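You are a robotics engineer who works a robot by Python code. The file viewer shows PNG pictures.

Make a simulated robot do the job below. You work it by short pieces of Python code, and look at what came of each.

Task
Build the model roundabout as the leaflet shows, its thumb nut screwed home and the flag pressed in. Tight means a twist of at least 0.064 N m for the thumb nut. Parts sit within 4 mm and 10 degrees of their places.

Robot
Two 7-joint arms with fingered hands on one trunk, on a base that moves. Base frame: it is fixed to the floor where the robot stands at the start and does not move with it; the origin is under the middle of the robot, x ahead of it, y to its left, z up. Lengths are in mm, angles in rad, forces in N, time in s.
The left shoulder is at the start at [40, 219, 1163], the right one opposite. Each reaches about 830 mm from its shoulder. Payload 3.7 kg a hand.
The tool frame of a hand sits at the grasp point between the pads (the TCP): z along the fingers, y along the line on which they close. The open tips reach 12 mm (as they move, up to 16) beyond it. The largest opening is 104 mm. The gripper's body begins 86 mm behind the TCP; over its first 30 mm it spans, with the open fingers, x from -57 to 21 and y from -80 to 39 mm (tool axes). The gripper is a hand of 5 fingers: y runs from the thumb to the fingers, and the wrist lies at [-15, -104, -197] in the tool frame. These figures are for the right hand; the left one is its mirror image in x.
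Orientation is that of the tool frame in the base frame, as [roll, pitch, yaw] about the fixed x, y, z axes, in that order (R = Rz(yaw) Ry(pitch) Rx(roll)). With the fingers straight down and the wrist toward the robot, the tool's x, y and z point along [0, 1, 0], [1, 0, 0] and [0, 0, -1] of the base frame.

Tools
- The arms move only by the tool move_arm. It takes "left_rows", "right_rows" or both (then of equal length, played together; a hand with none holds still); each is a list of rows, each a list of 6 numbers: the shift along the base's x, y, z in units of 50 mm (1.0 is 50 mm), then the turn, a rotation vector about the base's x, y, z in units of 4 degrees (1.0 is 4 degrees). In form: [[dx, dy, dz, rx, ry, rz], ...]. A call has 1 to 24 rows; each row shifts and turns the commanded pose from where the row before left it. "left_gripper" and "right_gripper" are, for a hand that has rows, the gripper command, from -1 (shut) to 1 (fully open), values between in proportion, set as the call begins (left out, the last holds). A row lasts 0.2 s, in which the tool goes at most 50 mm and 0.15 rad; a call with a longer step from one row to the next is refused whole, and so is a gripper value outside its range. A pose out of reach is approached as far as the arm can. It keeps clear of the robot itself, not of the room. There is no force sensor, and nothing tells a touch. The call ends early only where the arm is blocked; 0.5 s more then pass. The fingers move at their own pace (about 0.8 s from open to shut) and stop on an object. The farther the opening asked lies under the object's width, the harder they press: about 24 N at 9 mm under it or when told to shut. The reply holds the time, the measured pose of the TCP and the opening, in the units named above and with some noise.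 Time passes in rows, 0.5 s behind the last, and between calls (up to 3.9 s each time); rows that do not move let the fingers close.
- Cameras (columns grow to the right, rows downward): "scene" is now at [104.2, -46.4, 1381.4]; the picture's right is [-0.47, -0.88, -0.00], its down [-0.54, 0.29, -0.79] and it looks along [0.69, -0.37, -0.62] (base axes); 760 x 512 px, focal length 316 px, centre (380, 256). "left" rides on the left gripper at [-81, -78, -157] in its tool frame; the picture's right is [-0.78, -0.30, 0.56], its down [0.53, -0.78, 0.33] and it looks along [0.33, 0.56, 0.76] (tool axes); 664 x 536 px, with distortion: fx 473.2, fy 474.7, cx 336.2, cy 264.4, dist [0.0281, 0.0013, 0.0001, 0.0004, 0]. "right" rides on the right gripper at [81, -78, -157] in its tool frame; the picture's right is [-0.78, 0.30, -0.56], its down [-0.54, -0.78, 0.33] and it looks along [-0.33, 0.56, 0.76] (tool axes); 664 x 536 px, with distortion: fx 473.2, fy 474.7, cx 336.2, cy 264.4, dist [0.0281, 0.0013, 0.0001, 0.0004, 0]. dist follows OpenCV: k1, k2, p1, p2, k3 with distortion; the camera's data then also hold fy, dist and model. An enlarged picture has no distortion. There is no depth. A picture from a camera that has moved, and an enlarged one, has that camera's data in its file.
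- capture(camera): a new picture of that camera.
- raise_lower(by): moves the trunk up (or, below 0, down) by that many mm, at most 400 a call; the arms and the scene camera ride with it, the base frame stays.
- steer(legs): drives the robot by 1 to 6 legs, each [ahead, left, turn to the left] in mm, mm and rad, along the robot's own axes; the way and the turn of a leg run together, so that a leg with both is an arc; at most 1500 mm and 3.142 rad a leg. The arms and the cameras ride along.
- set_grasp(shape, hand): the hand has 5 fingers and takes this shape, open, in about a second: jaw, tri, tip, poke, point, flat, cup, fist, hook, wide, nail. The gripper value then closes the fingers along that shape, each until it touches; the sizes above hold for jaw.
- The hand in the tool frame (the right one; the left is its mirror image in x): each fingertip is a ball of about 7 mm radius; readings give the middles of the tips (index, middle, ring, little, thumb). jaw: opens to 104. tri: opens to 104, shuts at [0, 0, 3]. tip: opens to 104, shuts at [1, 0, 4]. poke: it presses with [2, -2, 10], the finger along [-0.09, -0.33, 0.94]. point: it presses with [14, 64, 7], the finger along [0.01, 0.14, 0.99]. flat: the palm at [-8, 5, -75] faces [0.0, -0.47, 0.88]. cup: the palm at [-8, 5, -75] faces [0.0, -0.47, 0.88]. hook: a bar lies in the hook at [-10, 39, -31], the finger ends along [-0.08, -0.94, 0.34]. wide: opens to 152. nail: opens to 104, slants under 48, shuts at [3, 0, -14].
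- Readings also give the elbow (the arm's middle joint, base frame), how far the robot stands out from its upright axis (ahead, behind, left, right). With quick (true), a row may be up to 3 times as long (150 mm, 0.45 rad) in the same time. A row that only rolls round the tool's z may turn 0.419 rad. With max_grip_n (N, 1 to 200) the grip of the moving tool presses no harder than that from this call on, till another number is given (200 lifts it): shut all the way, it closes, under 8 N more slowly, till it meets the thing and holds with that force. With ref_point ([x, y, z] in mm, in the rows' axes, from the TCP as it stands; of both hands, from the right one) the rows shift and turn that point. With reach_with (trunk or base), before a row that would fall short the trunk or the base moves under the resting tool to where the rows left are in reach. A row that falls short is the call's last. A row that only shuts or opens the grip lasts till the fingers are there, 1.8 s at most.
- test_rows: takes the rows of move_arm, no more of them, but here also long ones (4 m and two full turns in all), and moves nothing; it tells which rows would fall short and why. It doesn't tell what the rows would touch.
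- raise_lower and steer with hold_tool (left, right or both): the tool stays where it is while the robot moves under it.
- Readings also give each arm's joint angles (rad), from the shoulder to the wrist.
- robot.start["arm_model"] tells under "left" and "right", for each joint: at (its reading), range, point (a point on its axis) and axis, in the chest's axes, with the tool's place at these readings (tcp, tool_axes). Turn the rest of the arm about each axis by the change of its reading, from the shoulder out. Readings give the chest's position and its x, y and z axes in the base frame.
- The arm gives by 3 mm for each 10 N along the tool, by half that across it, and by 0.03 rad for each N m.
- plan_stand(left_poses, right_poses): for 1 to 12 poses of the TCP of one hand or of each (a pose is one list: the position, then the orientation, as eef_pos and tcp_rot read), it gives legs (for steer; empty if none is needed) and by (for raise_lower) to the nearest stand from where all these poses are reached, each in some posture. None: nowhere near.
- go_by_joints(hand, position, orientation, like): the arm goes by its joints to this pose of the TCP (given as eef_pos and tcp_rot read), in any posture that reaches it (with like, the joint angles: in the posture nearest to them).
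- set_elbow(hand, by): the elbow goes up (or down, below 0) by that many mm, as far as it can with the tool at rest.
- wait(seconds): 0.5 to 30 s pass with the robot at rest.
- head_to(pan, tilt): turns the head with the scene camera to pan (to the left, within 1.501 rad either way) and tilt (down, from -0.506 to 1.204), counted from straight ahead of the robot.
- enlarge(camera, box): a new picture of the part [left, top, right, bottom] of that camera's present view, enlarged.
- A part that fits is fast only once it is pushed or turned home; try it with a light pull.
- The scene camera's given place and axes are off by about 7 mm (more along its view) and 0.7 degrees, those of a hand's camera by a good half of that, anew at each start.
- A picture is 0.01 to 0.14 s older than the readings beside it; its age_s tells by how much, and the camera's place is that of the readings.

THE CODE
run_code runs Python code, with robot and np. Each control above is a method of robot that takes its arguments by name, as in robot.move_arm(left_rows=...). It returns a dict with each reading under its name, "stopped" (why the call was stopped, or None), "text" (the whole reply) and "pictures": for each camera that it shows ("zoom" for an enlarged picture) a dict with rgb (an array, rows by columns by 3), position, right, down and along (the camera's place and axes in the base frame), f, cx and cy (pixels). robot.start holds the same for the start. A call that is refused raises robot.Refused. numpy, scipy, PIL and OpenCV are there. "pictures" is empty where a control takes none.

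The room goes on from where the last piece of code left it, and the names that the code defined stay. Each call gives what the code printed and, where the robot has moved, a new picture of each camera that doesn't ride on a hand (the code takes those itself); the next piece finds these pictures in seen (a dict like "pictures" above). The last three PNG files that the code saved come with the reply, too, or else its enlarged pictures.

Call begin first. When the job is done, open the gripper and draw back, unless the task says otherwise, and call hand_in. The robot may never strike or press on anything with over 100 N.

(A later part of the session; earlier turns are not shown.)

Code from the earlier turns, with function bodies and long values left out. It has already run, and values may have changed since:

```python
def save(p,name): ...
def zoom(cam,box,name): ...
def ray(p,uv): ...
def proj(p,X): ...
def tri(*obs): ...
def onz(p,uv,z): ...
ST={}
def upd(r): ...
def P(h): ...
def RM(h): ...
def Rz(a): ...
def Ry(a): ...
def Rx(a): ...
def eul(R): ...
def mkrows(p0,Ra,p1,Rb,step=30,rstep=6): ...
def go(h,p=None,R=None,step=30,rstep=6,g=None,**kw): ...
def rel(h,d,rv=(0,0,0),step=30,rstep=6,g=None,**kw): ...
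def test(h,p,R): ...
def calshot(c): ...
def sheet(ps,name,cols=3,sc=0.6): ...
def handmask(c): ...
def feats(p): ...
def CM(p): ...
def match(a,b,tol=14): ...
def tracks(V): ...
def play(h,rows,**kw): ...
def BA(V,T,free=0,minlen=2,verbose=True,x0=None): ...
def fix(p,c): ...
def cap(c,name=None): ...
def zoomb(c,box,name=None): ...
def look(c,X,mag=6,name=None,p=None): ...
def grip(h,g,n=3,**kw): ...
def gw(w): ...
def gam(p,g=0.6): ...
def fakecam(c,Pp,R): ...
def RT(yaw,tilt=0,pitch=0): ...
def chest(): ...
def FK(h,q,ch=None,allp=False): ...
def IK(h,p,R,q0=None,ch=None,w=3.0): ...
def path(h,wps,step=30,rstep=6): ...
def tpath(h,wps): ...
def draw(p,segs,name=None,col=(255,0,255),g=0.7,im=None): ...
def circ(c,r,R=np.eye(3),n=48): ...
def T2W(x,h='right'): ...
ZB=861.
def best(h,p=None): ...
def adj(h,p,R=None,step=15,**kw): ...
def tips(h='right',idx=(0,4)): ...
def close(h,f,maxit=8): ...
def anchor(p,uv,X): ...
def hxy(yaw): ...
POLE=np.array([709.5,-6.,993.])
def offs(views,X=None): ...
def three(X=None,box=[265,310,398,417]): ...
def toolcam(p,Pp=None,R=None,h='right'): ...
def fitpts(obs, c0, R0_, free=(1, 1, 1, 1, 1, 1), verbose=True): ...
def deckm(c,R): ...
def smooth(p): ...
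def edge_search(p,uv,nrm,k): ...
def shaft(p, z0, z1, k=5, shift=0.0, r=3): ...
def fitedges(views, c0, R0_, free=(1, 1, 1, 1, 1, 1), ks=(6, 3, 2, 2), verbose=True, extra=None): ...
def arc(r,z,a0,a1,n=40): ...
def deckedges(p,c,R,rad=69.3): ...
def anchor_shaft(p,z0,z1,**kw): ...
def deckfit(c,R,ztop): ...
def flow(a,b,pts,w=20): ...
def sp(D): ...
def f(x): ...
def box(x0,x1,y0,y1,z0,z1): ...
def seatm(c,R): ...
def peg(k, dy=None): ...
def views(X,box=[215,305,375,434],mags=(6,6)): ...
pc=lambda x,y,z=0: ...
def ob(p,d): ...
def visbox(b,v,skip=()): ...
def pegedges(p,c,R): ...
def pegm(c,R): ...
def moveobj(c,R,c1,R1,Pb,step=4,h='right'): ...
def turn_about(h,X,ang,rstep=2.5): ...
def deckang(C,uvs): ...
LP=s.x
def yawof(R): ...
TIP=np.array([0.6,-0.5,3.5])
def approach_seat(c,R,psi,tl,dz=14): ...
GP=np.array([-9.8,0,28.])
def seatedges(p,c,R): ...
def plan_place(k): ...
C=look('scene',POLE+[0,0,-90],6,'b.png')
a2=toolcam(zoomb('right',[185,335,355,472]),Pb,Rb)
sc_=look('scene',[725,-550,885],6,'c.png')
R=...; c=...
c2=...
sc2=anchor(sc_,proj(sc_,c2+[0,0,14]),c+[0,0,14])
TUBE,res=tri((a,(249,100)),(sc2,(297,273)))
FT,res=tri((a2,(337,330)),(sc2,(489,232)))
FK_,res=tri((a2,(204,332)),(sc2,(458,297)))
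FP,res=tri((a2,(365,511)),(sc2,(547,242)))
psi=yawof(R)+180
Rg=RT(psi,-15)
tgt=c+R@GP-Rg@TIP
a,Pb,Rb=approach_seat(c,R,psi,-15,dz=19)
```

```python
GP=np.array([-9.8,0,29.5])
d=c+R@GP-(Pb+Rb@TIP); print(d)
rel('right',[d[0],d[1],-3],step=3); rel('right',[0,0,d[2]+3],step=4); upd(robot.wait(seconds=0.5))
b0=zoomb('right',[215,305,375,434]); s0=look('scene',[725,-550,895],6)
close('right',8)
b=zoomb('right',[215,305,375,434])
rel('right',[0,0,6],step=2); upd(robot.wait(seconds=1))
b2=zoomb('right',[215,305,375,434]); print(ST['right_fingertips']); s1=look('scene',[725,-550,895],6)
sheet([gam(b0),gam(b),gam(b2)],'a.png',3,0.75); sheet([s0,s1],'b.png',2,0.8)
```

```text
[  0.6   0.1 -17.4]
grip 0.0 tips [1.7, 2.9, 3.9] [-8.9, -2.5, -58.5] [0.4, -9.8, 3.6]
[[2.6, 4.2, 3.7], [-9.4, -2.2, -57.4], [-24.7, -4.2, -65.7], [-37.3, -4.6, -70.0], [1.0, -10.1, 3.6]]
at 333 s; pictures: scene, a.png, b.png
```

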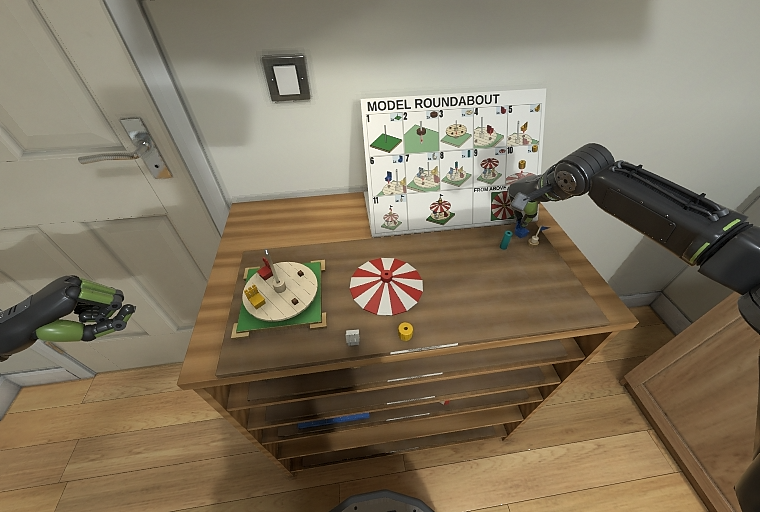

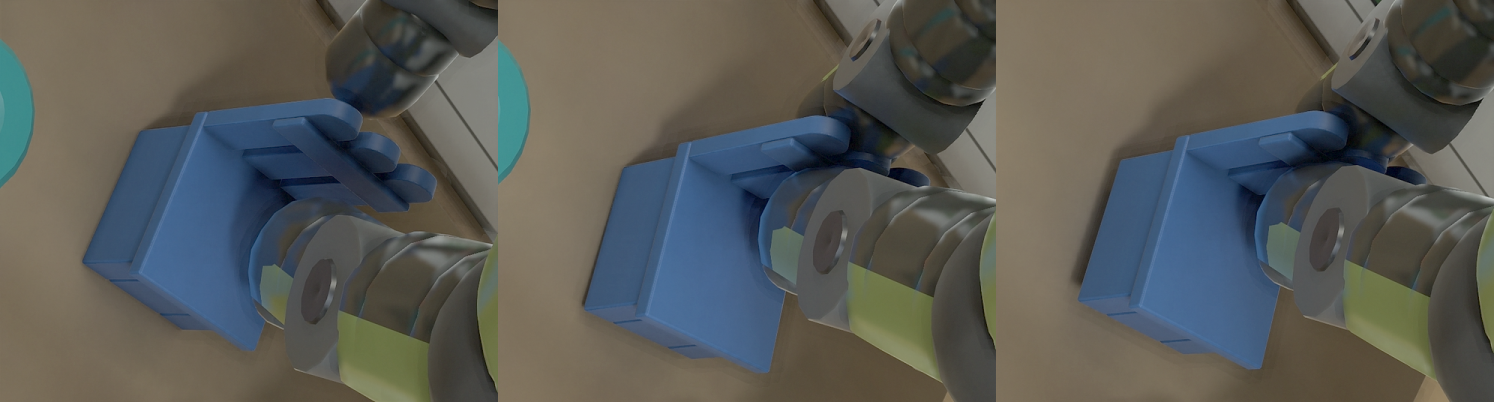

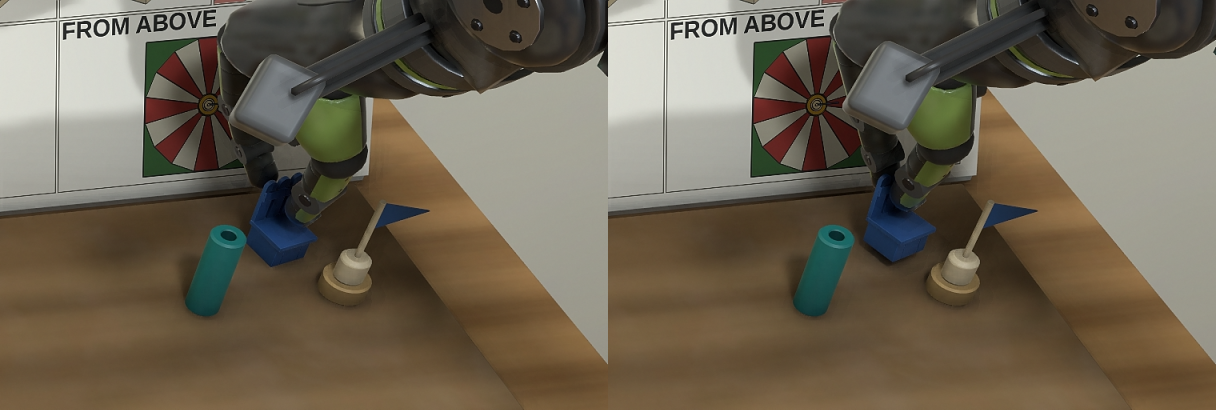

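```python
rel('right',[0,0,85],step=10)
go('right',[640,-330,985],RT(60,-15),step=20,rstep=3)
go('right',[650,-150,985],RT(110,-17),step=20,rstep=3); upd(robot.wait(seconds=1))
Pb,Rb=best('right'); a=toolcam(zoomb('right',[215,305,375,434]),Pb,Rb); draw(a,[],'a.png',g=0.5); print(ST['right_fingertips'])
```

```text
[[1.7, 5.1, 3.5], [-9.4, -2.2, -57.4], [-24.7, -4.2, -65.7], [-37.3, -4.6, -70.0], [1.2, -8.3, 2.6]]
at 344 s; pictures: scene, a.png
```

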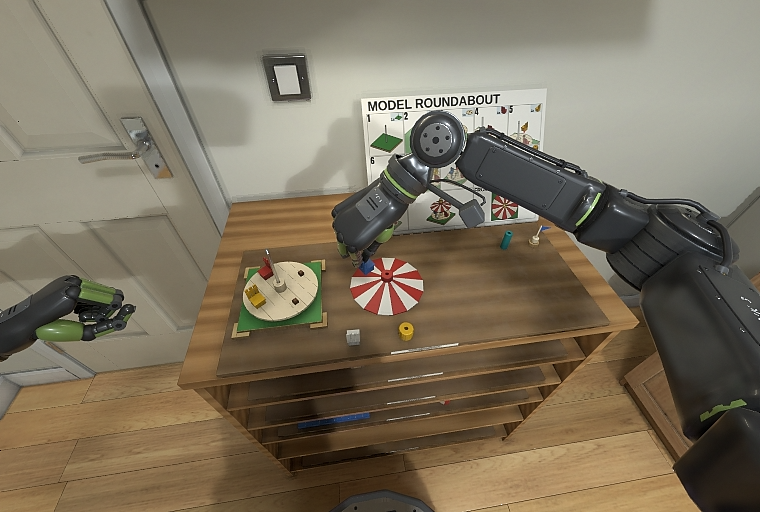

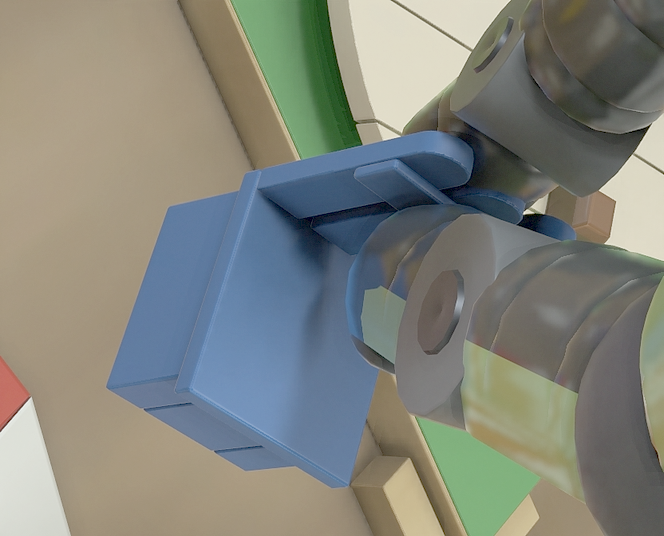

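```python
c,R=fitpts(ob(a,{'fr-':(169,207),'ff-':(106,387),'ff+':(246,471),'pf-':(190,388),'pf+':(350,485),'j-':(260,189),'pb-':(262,171),'b-':(395,161)}),Pb+[0,0,-30],Rz(-70))
cT,RTs=Rb.T@(c-Pb),Rb.T@R
cp,Rp,Ph,Rh=plan_place(0)
er=np.r_[cp[:2]-POLE[:2],0]/48
go('right',Ph+er*40+[0,0,45],Rh,step=15,rstep=3)
adj('right',Ph+er*4+[0,0,20],Rh,step=6); upd(robot.wait(seconds=1))
A,B,C,Pb,Rb=views(cp+[0,0,20],box=[170,300,380,470],mags=(5,6))
c,R=Pb+Rb@cT,Rb@RTs; print(c-cp)
for p,n in((A,'a.png'),(B,'b.png')): draw(p,[],n,g=0.55)
look('left',POLE-[0,0,20],4,'c.png');
```

```text
centre [ 658.5 -163.4  951.6] tilt(x,y deg of up) [-4.1  5. ] yaw -69.2 res mm [0.21, 0.21, 0.15, 0.17, 0.23, 0.53, 0.28, 0.2]
[667.7 -29.6 888. ] [662.2 -20.5 923.1] up in tool [-0.26, 0.1, -0.96] hand y dir 118.35999577012183
pole top in tool [-65.2  -2.4 -55.5] pole mid [-56.2  -6.  -21.9]
 back top of 90 [-40.4 -57.3   1.7] front [-55.4 -59.3  30.5]
 back top of 180 [-94.7 -18.4  20.4] front [-87.5   1.   45.6]
 back top of 270 [-55.4  38.6  16. ] front [-28.   35.7  33.3]
[1.25, 0.22, -1.25, 1.33, 1.83, -1.22, -1.32] 0.004102220693361172 0.6242506251796476
[-4.7 -4.1 19. ]
at 350 s; pictures: scene, a.png, b.png, c.png
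```

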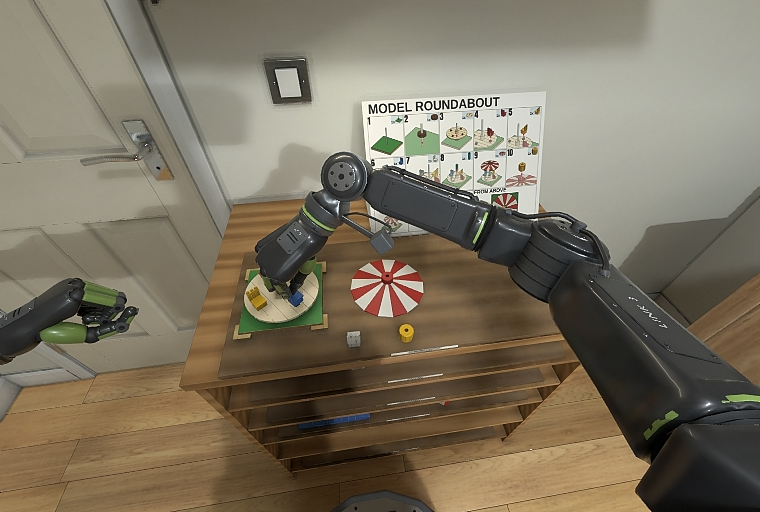

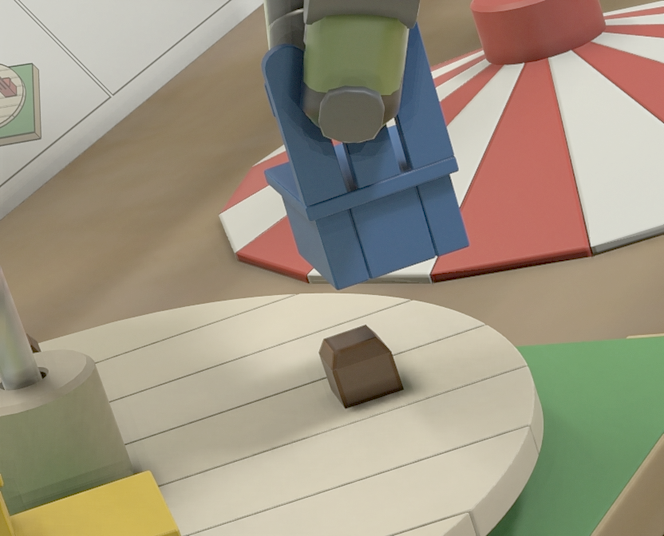

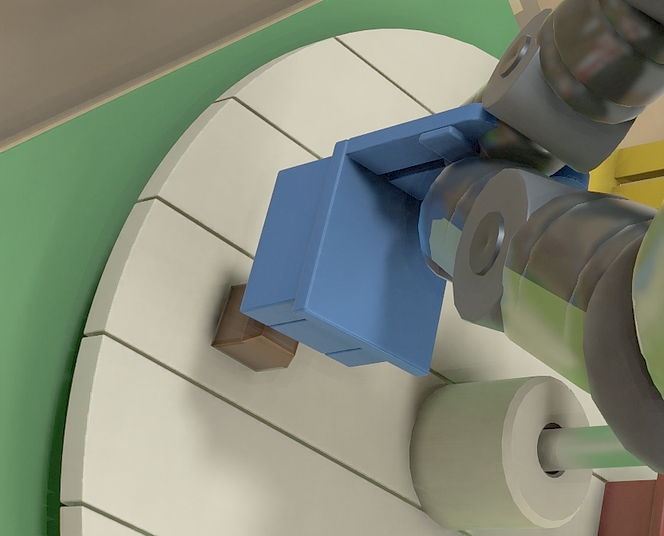

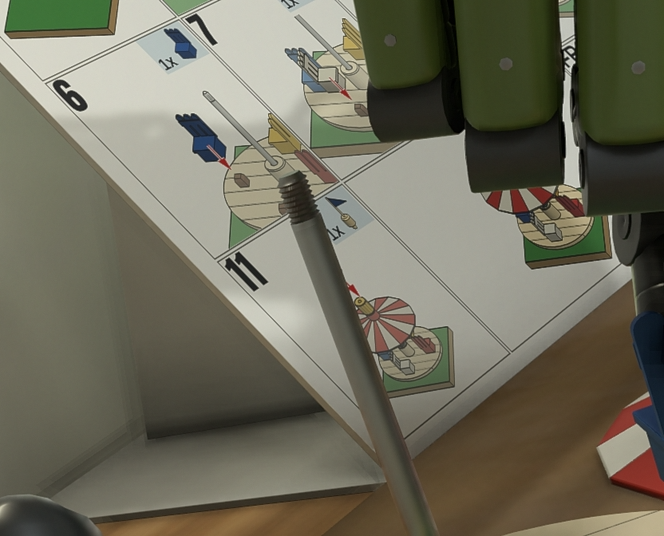

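```python
A2=anchor(A,(403,390),pc(-4.5,-4.5)); B2=anchor(B,(221.5,316),pc(0,-4.5))
obs=ob(A2,{'fr-':(469,246),'fr+':(338,289),'pb-':(454,157),'pb+':(307,207),'pf+':(265,171)})+ob(B2,{'fr-':(279,171),'ff-':(241,311),'ff+':(349,367),'pf-':(305,308),'pf+':(429,374),'pb-':(349,141),'b-':(449,127)})
c,R=fitpts(obs,c,R); print(c-cp,yawof(Rp))
moveobj(c,R,cp+[0,0,12]+er*0.5,Rp,Pb,step=3); upd(robot.wait(seconds=1))
A,B,C,Pb,Rb=views(cp+[0,0,15],box=[190,305,370,450],mags=(6,6))
c,R=cp+[0,0,12],Rp
for p,n in((A,'a.png'),(B,'b.png')): draw(p,[],n,g=0.55)
look('left',POLE-[0,0,20],4,'c.png');
```

```text
centre [659.3 -31.3 910. ] tilt(x,y deg of up) [-1.6 -0. ] yaw -57.6 res mm [0.31, 0.2, 0.41, 0.28, 0.22, 0.27, 0.17, 0.39, 0.26, 0.23, 0.59, 0.19]
[-8.4 -1.7 22. ] -60.599999999999994
at 352 s; pictures: scene, a.png, b.png, c.png
```

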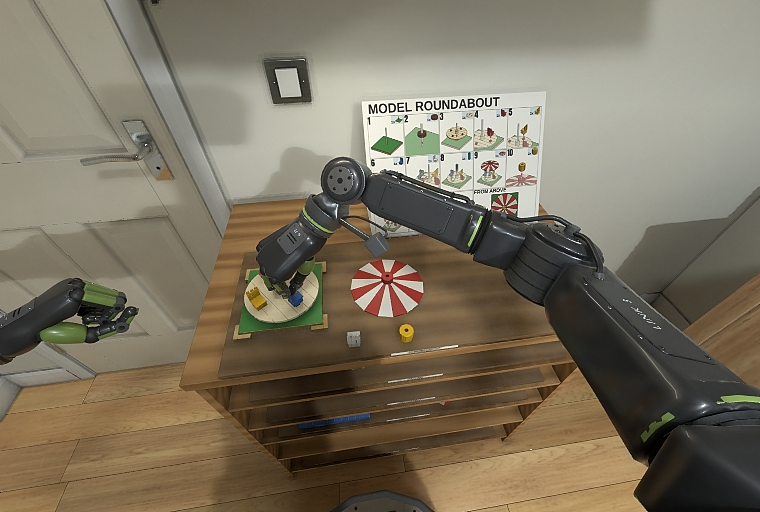

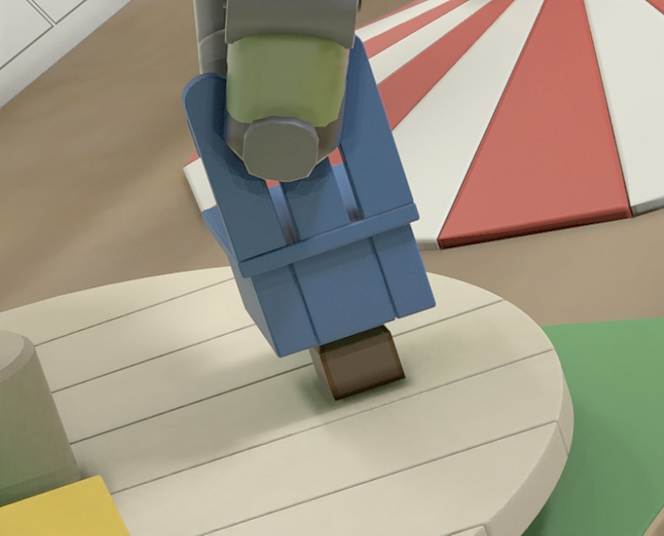

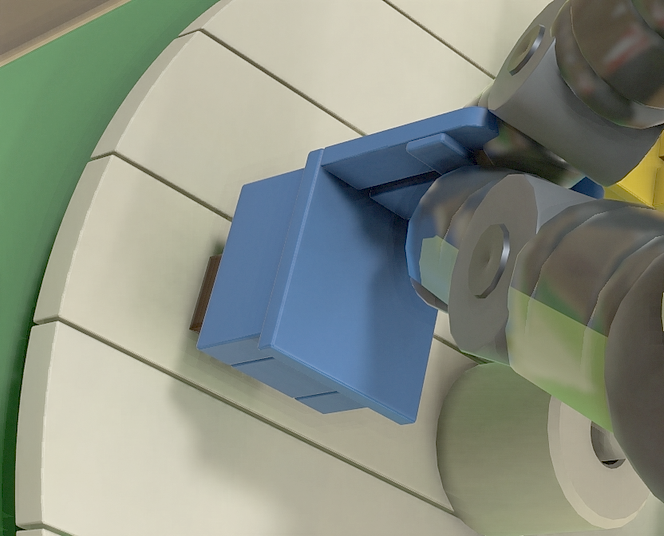

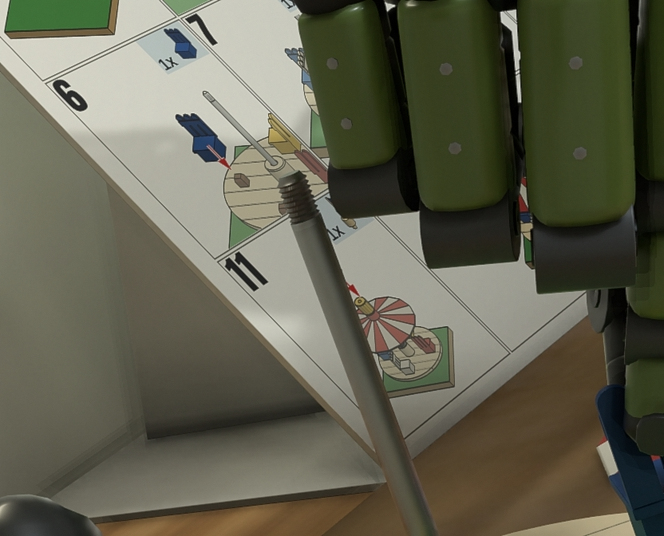

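```python
A2=anchor(A,(406,377),pc(-4.5,-4.5)); B2=anchor(B,(200,292.5),pc(0,-4.5))
obs=ob(A2,{'fr-':(437,306),'fr+':(280,357),'pb-':(414,203),'pb+':(239,262),'pf+':(201,212)})+ob(B2,{'fr-':(243,185),'ff-':(196,346),'ff+':(323,414),'pf-':(271,342),'pf+':(415,421),'pb-':(324,149),'b-':(442,133)})
c,R=fitpts(obs,c,R); print(c-cp)
c,R=fitedges([(p,seatedges(p,c,R)) for p in(A2,B2)],c,R,ks=(4,3,2)); d=c-cp; print(d)
if np.linalg.norm(d[:2])<2:
    B0=B
    rel('right',[-d[0],-d[1],-1.5],step=2); rel('right',[0,0,-6],step=1.5); upd(robot.wait(seconds=0.5))
    A1,B1,C,Pb,Rb=views(cp+[0,0,15],box=[190,305,370,450],mags=(6,6))
    fl=flow(B0,B1,[(271,342),(324,155)],25); print(fl)
    if max(abs(f_[0])+abs(f_[1]) for f_ in fl)<6:
        rel('right',[0,0,-(d[2]-7.5)-1],step=1.5); upd(robot.wait(seconds=0.5))
    A,B,C,Pb,Rb=views(cp+[0,0,15],box=[190,305,370,450],mags=(6,6)); print(flow(B0,B,[(271,342),(324,155)],25))
    sheet([gam(A1),gam(A),gam(B)],'a.png',3,0.75)
```

```text
centre [667.8 -30.  898.1] tilt(x,y deg of up) [-0.1  0.4] yaw -61.2 res mm [0.22, 0.15, 0.4, 0.31, 0.23, 0.3, 0.16, 0.27, 0.19, 0.26, 0.44, 0.16]
[ 0.1 -0.4 10.1]
centre [667.9 -29.9 897.8] tilt [-0.2 -0. ] yaw -60.7 inl 0.83 291
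[ 0.2 -0.3  9.8]
[(-2, 0, 0.93), (0, 1, 0.99)]
[(0, 0, 0.89), (2, 1, 0.99)]
at 356 s; pictures: scene, a.png
```

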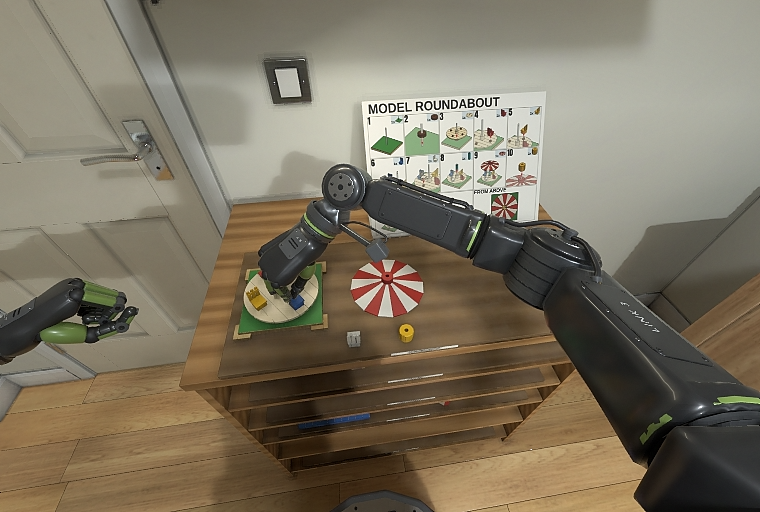

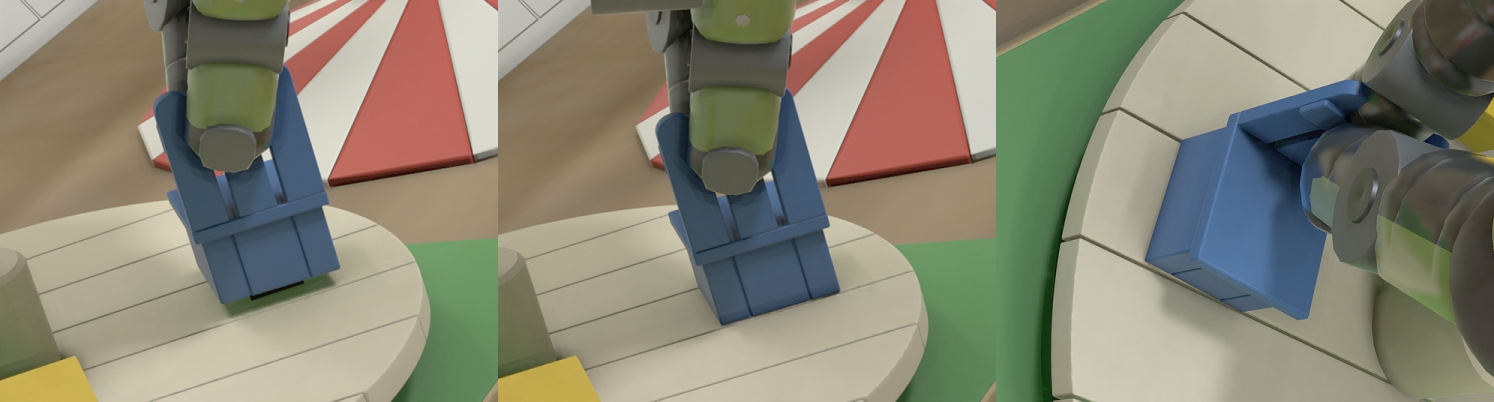

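```python
rel('right',[0,0,-2],step=1); rel('right',[0,0,2.5],step=1.5)
grip('right',gw(6),max_grip_n=200)
rel('right',er*2+[0,0,-2],step=2)
B1=zoomb('right',[190,305,370,450])
for psi in(160,170,180):
    q,e,m=IK('right',np.array([572,-110,894.]),RT(psi,-15)); print(psi,np.round(q,2).tolist(),round(e,2),round(m,2))
sw=look('scene',[585,-111,880],6,'b.png'); draw(B1,[],'a.png');
```

```text
160 [1.3, 0.39, -1.43, 1.51, 2.01, -1.53, -1.92] 0.01 0.48
170 [1.37, 0.33, -1.53, 1.44, 2.07, -1.59, -2.09] 0.01 0.42
180 [1.44, 0.27, -1.62, 1.37, 2.13, -1.65, -2.26] 0.02 0.36
at 360 s; pictures: scene, b.png, a.png
```

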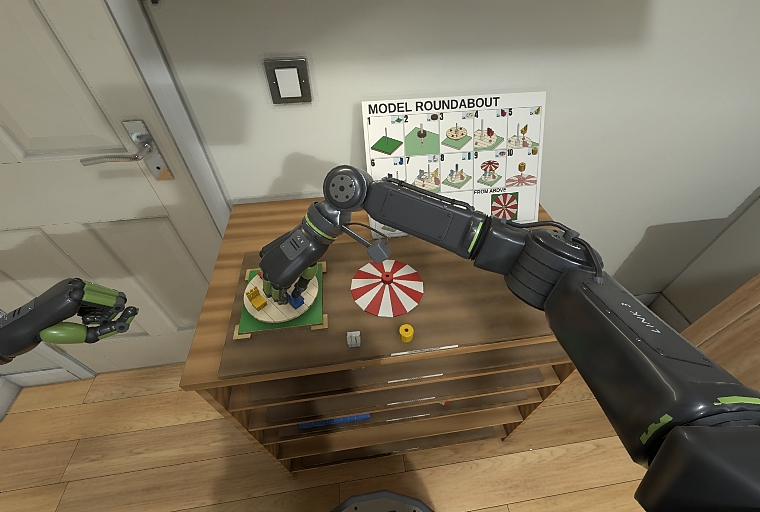

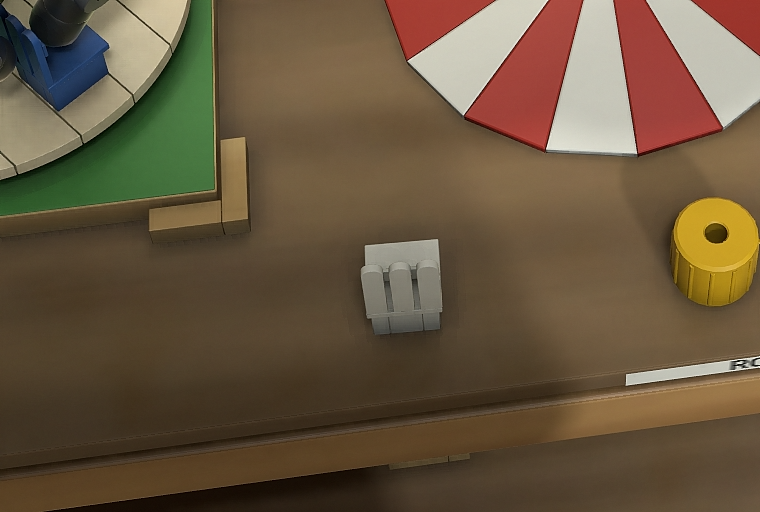

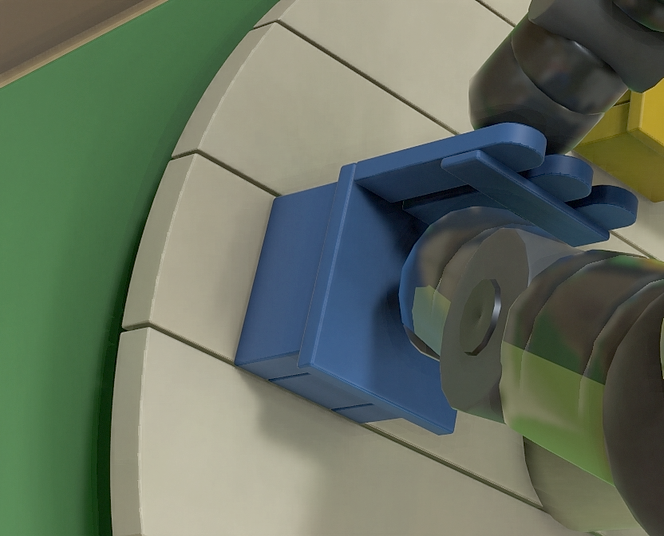

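```python
rel('right',[0,0,-3],step=2)
go('left',[640,290,990])
rows=turn_about('right',np.array([710,-6,0.]),-101)
print(robot.test_rows(right_rows=turn_about('right',np.array([710,-6,0.]),-101,rstep=5))['text'][:100])
play('right',rows[:16]); upd(robot.wait(seconds=0.5))
B2=zoomb('right',[190,305,370,450]); l=look('left',POLE-[0,0,60],3)
sheet([gam(B2),l],'a.png',2,0.7)
```

```text
every row is in reach
right fingertips at the last pose, as now bent (base frame): [[712.0, 44.0, 91
at 366 s; pictures: scene, a.png
```

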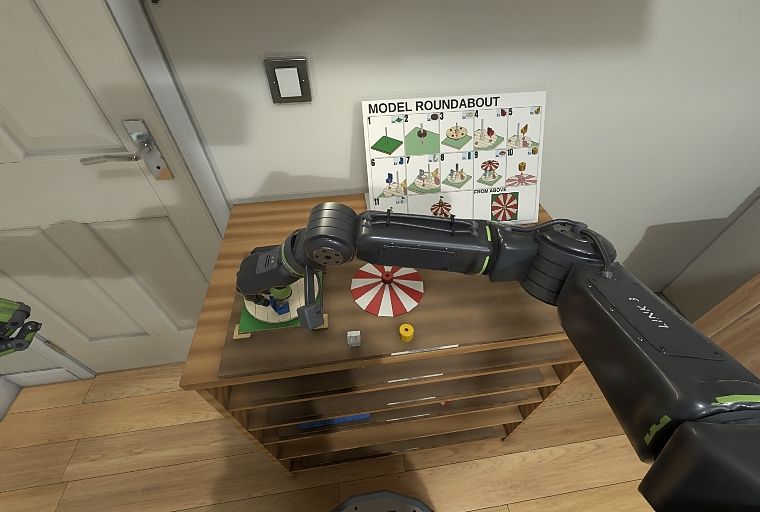

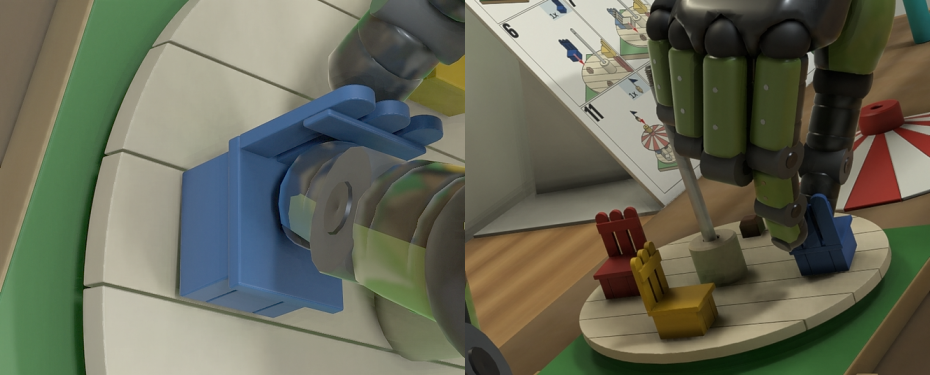

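```python
play('right',rows[16:]); upd(robot.wait(seconds=0.5))
grip('right',gw(15))
rel('right',[0,4,28],step=6)
rel('right',[-40,15,55],step=15)
go('right',[590,-110,1020],RT(60,-15))
go('right',[580,-130,1000],RT(115,-15))
c,R=fitpts(ob(sw,{'pf+':(365,245),'pf-':(438,239),'fr+':(375,334),'fr-':(440,329),'pb+':(366,313),'pb-':(443,308)}),[585,-111,ZB],Rz(-9),free=(1,1,0,0,0,1))
psi=yawof(R)+180
go('right',[575,-120,960],RT(psi,-15))
go('left',[655,190,965])
upd(robot.wait(seconds=0.5))
A=look('left',POLE+[-20,0,-95],2.6,'a.png'); C=look('scene',POLE+[0,0,-90],6,'b.png'); print(ST['right_joint angles'])
Pb,Rb=best('right'); a=toolcam(look('right',c+[0,0,15],4),Pb,Rb); draw(a,seatm(c,R),'c.png');
```

```text
go: off by [1.5 0.3 3. ] [ 0.4 -0.4  0.1]
centre [ 579.2 -116.1  861. ] tilt(x,y deg of up) [0. 0.] yaw -11.5 res mm [0.04, 0.2, 0.37, 0.36, 0.47, 0.24]
[1.363, 0.349, -1.302, 1.491, 2.056, -1.751, -1.934]
at 385 s; pictures: scene, a.png, b.png, c.png
```

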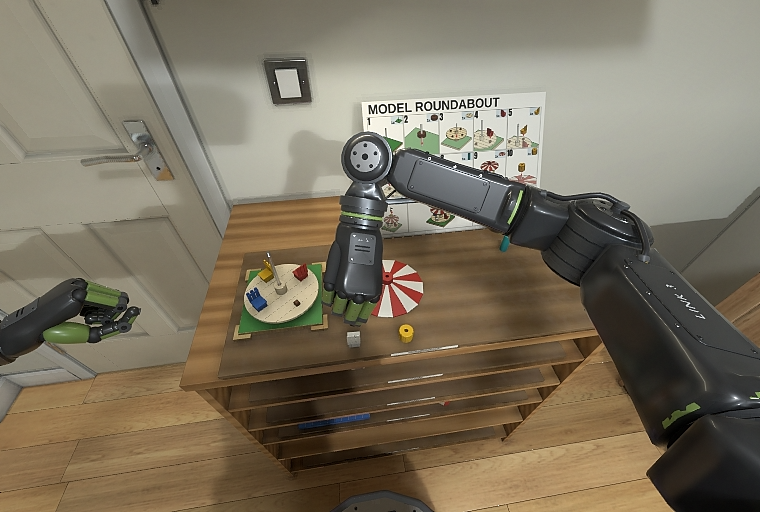

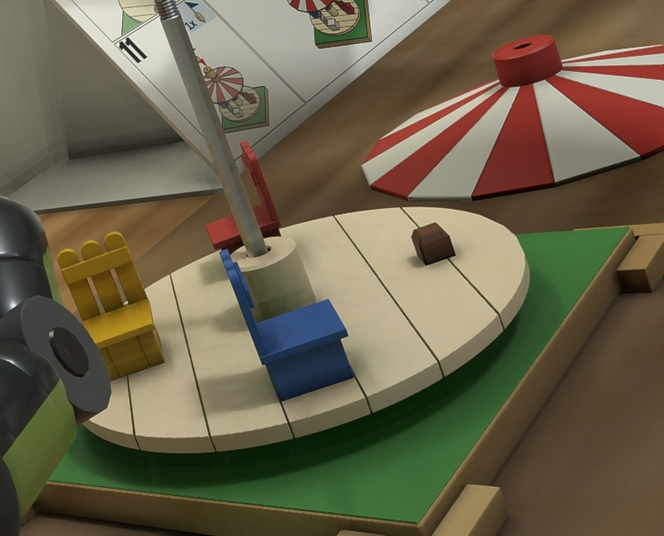

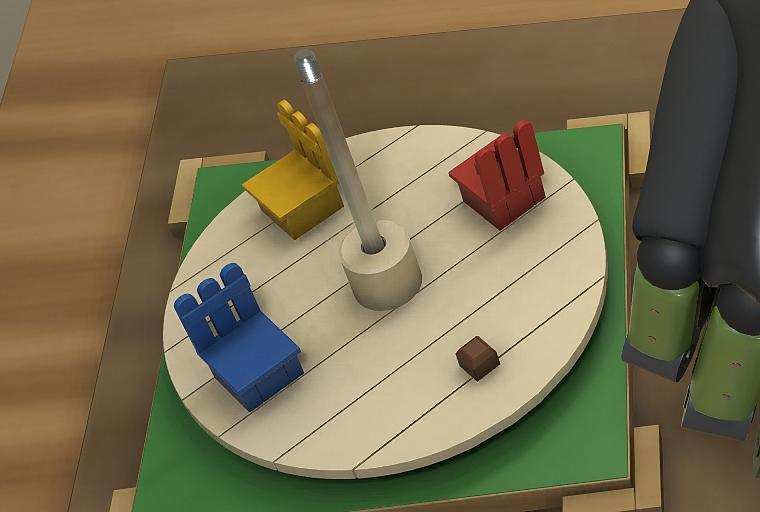

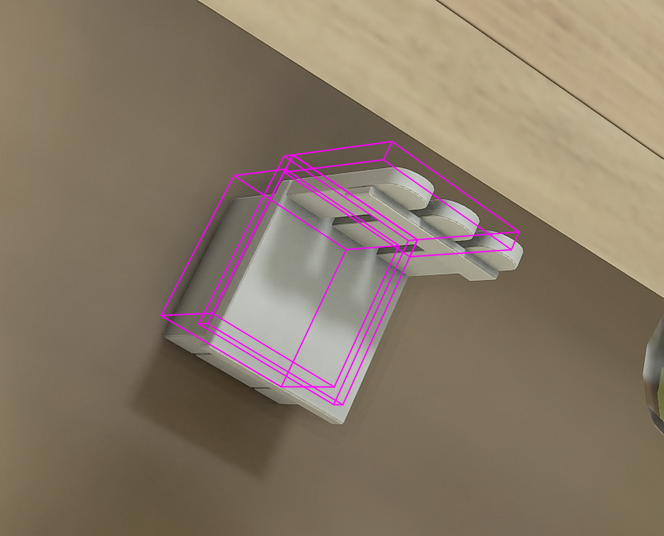

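```python
X=onz(C,(479,350),896); DY=np.degrees(np.arctan2(X[1]+6,X[0]-710))-90; print(DY)
c,R=fitpts(ob(a,{'fr-':(234,199),'ff-':(163,335),'ff+':(281,404),'pf-':(212,343),'pf+':(343,423),'j-':(289,194),'j+':(411,276),'b-':(374,187),'b+':(499,276)}),c,R,free=(1,1,0,0,0,1))
psi=yawof(R)+180; GP=np.array([-9.8,0,29.])
a,Pb,Rb=approach_seat(c,R,psi,-17,dz=19); draw(a,seatm(c,R),'a.png');
```

```text
-237.8928551848855
centre [ 581.5 -115.   861. ] tilt(x,y deg of up) [0. 0.] yaw -11.8 res mm [0.5, 0.26, 0.21, 0.31, 0.16, 0.4, 0.15, 0.19, 0.05]
at 388 s; pictures: scene, a.png
```

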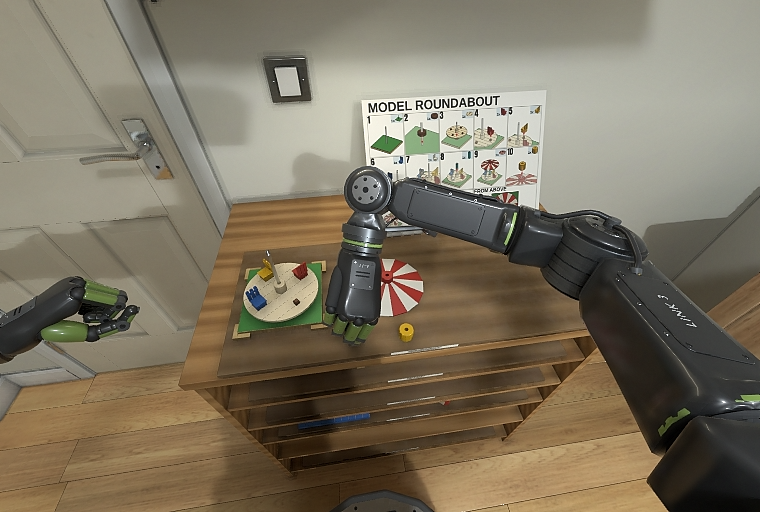

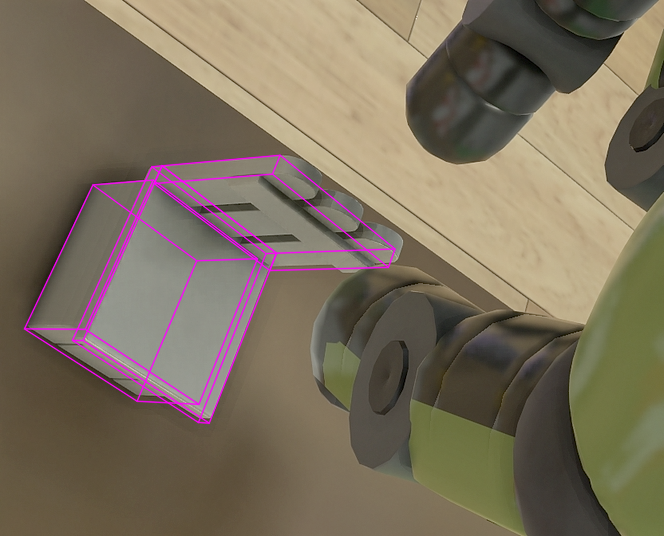

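```python
d=c+R@GP-(Pb+Rb@TIP); print(d)
rel('right',[d[0],d[1],-3],step=3); rel('right',[0,0,d[2]+3],step=4); upd(robot.wait(seconds=0.5))
b0=zoomb('right',[215,305,375,434])
close('right',8)
b=zoomb('right',[215,305,375,434])
rel('right',[0,0,6],step=2); upd(robot.wait(seconds=1))
b2=zoomb('right',[215,305,375,434]); print(ST['right_fingertips'])
sheet([gam(b0),gam(b),gam(b2)],'a.png',3,0.75)
```

```text
[  0.6   0.  -20.5]
grip 2.3 tips [0.8, 5.3, 4.1] [-8.8, -1.2, -58.9] [-0.6, -6.8, 2.0]
[[0.8, 5.3, 4.1], [-8.8, -1.2, -58.9], [-25.2, -4.4, -65.4], [-36.4, -6.1, -70.3], [-0.6, -6.8, 2.0]]
at 395 s; pictures: scene, a.png
```

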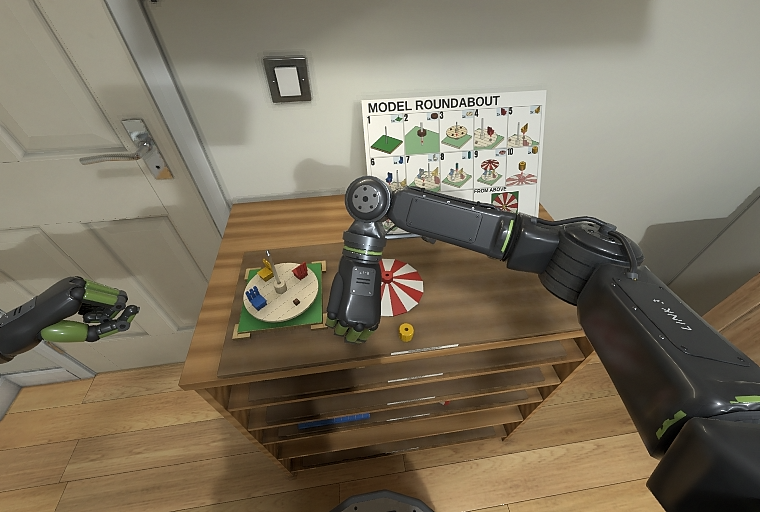

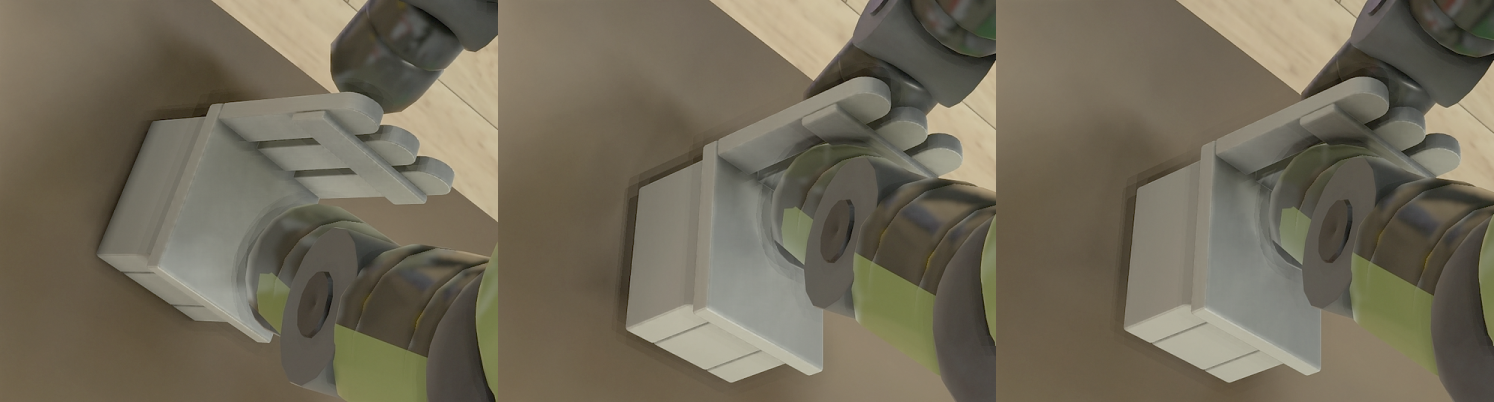

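```python
rel('right',[10,0,60],step=10)
go('right',[620,-110,975],RT(120,-17),step=15,rstep=3); upd(robot.wait(seconds=1))
Pb,Rb=best('right'); a=toolcam(zoomb('right',[215,305,375,434]),Pb,Rb); draw(a,[],'a.png',g=0.8); print(ST['right_fingertips'])
```

```text
[[0.8, 5.3, 4.1], [-8.8, -1.2, -58.9], [-25.2, -4.4, -65.4], [-36.4, -6.1, -70.3], [0.8, -6.9, 2.0]]
at 401 s; pictures: scene, a.png
```

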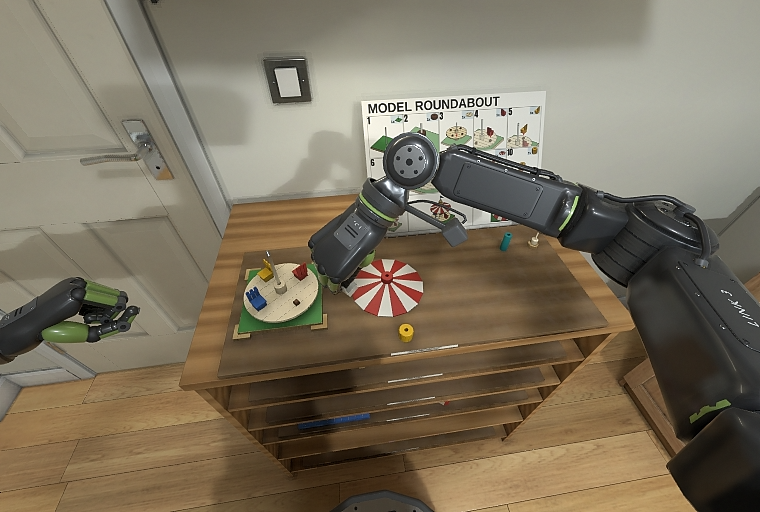

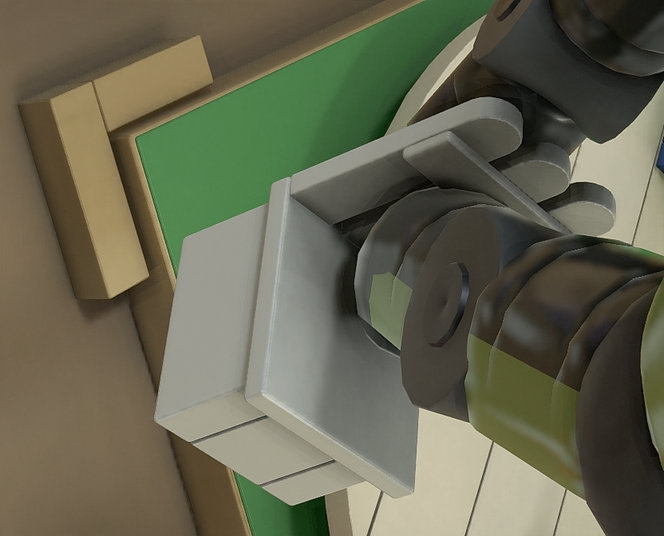

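```python
c,R=fitpts(ob(a,{'fr-':(185,238),'ff-':(154,421),'ff+':(293,505),'pf-':(261,394),'pf+':(414,491),'j-':(292,197),'pb-':(290,177),'b-':(446,134)}),Pb+[0,0,-30],Rz(-60))
cT,RTs=Rb.T@(c-Pb),Rb.T@R
cp,Rp,Ph,Rh=plan_place(90)
er=np.r_[cp[:2]-POLE[:2],0]/48
go('right',Ph+er*40+[0,0,45],Rh,step=15,rstep=3)
adj('right',Ph+er*4+[0,0,22],Rh,step=6); upd(robot.wait(seconds=1))
A,B,C,Pb,Rb=views(cp+[0,0,20],box=[170,300,380,470],mags=(5,6))
c,R=Pb+Rb@cT,Rb@RTs; print(c-cp)
for p,n in((A,'a.png'),(B,'b.png')): draw(p,[],n,g=0.8)
look('left',POLE-[0,0,20],4,'c.png');
```

```text
centre [ 628.8 -125.2  948.8] tilt(x,y deg of up) [-8.9 15.3] yaw -58.3 res mm [0.2, 0.24, 0.1, 0.15, 0.24, 0.54, 0.13, 0.18]
[668.8 -31.5 888. ] [663.7 -24.  918.2] up in tool [-0.28, 0.31, -0.91] hand y dir 120.62359482379625
pole top in tool [-68.1  15.7 -55.9] pole mid [-58.3   4.9 -24.1]
 back top of 0 [-53.3  40.8  21.8] front [-25.6  32.8  37. ]
 back top of 180 [-45.4 -50.9 -12. ] front [-59.6 -57.8  16.5]
 back top of 270 [-96.2 -13.4  16.6] front [-86.9   0.1  44.7]
[1.15, 0.24, -1.18, 1.23, 2.0, -1.23, -1.54] 0.0066440176688454125 0.64090608436142
[-2.7 -1.  21.7]
at 406 s; pictures: scene, a.png, b.png, c.png
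```

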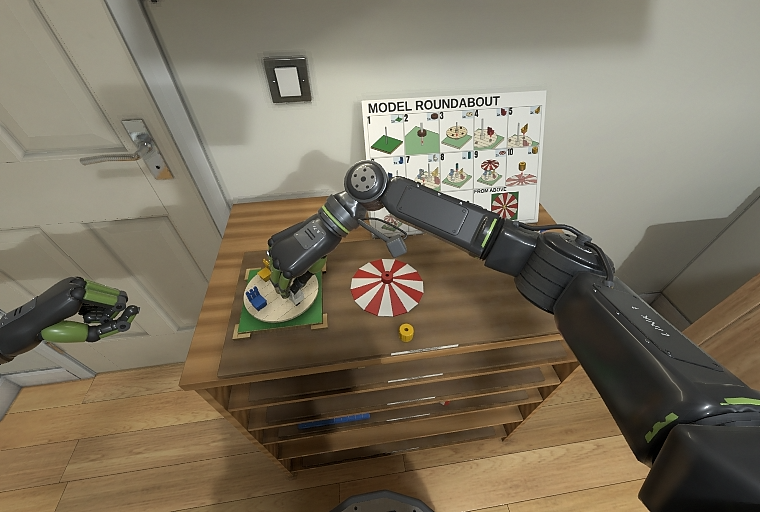

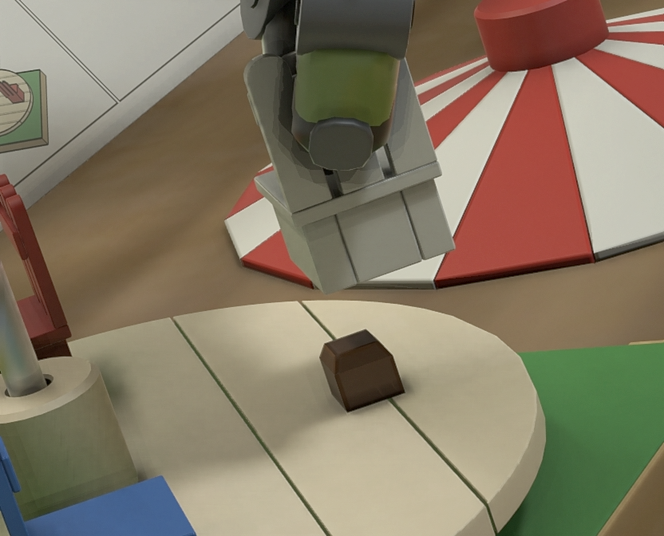

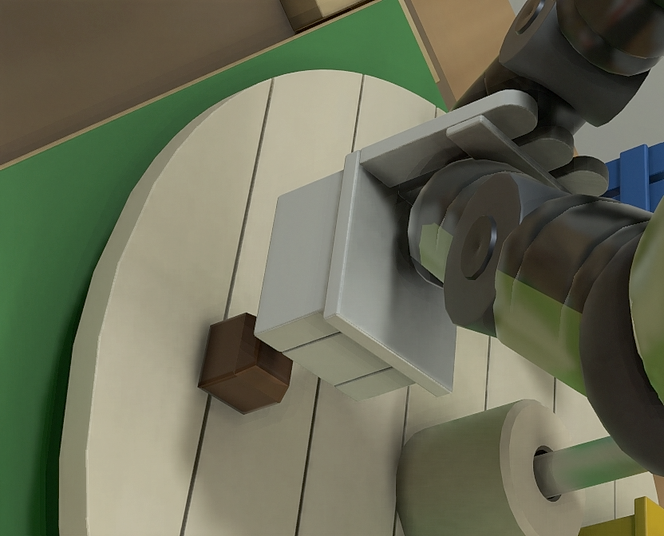

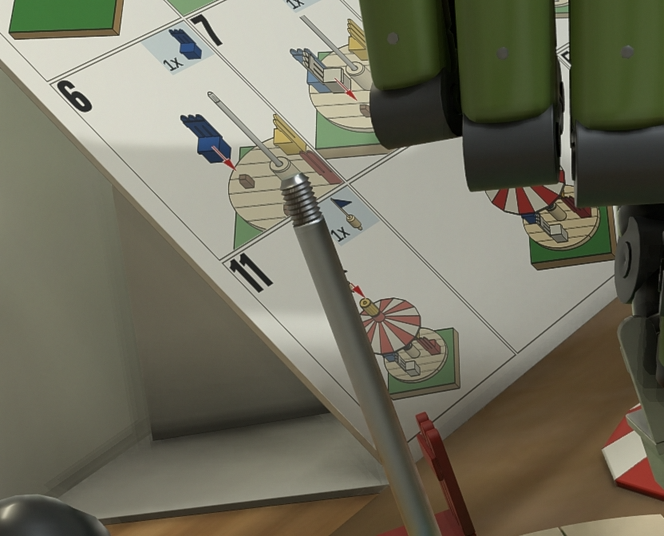

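```python
A2=anchor(A,(405,392),pc(-4.5,-4.5)); B2=anchor(B,(204,355.5),pc(0,-4.5))
obs=ob(A2,{'fr-':(455,249),'fr+':(325,293),'pb-':(438,162),'pb+':(291,212),'pf+':(254,178)})+ob(B2,{'fr-':(278,196),'ff-':(254,334),'ff+':(358,400),'pf-':(336,314),'pf+':(453,392),'pb-':(359,150),'b-':(480,116)})
c,R=fitpts(obs,c,R); print(c-cp,yawof(Rp))
moveobj(c,R,cp+[0,0,13]+er*0.5,Rp,Pb,step=3); upd(robot.wait(seconds=1))
A,B,C,Pb,Rb=views(cp+[0,0,15],box=[190,305,370,450],mags=(6,6))
c,R=cp+[0,0,12],Rp
for p,n in((A,'a.png'),(B,'b.png')): draw(p,[],n,g=0.8)
```

```text
centre [662.7 -34.4 909.9] tilt(x,y deg of up) [-0.3 -0.2] yaw -58.4 res mm [0.3, 0.14, 0.14, 0.36, 0.13, 0.32, 0.14, 0.46, 0.14, 0.19, 0.39, 0.09]
[-6.1 -2.9 21.9] -57.8928551848855
at 409 s; pictures: scene, a.png, b.png
```

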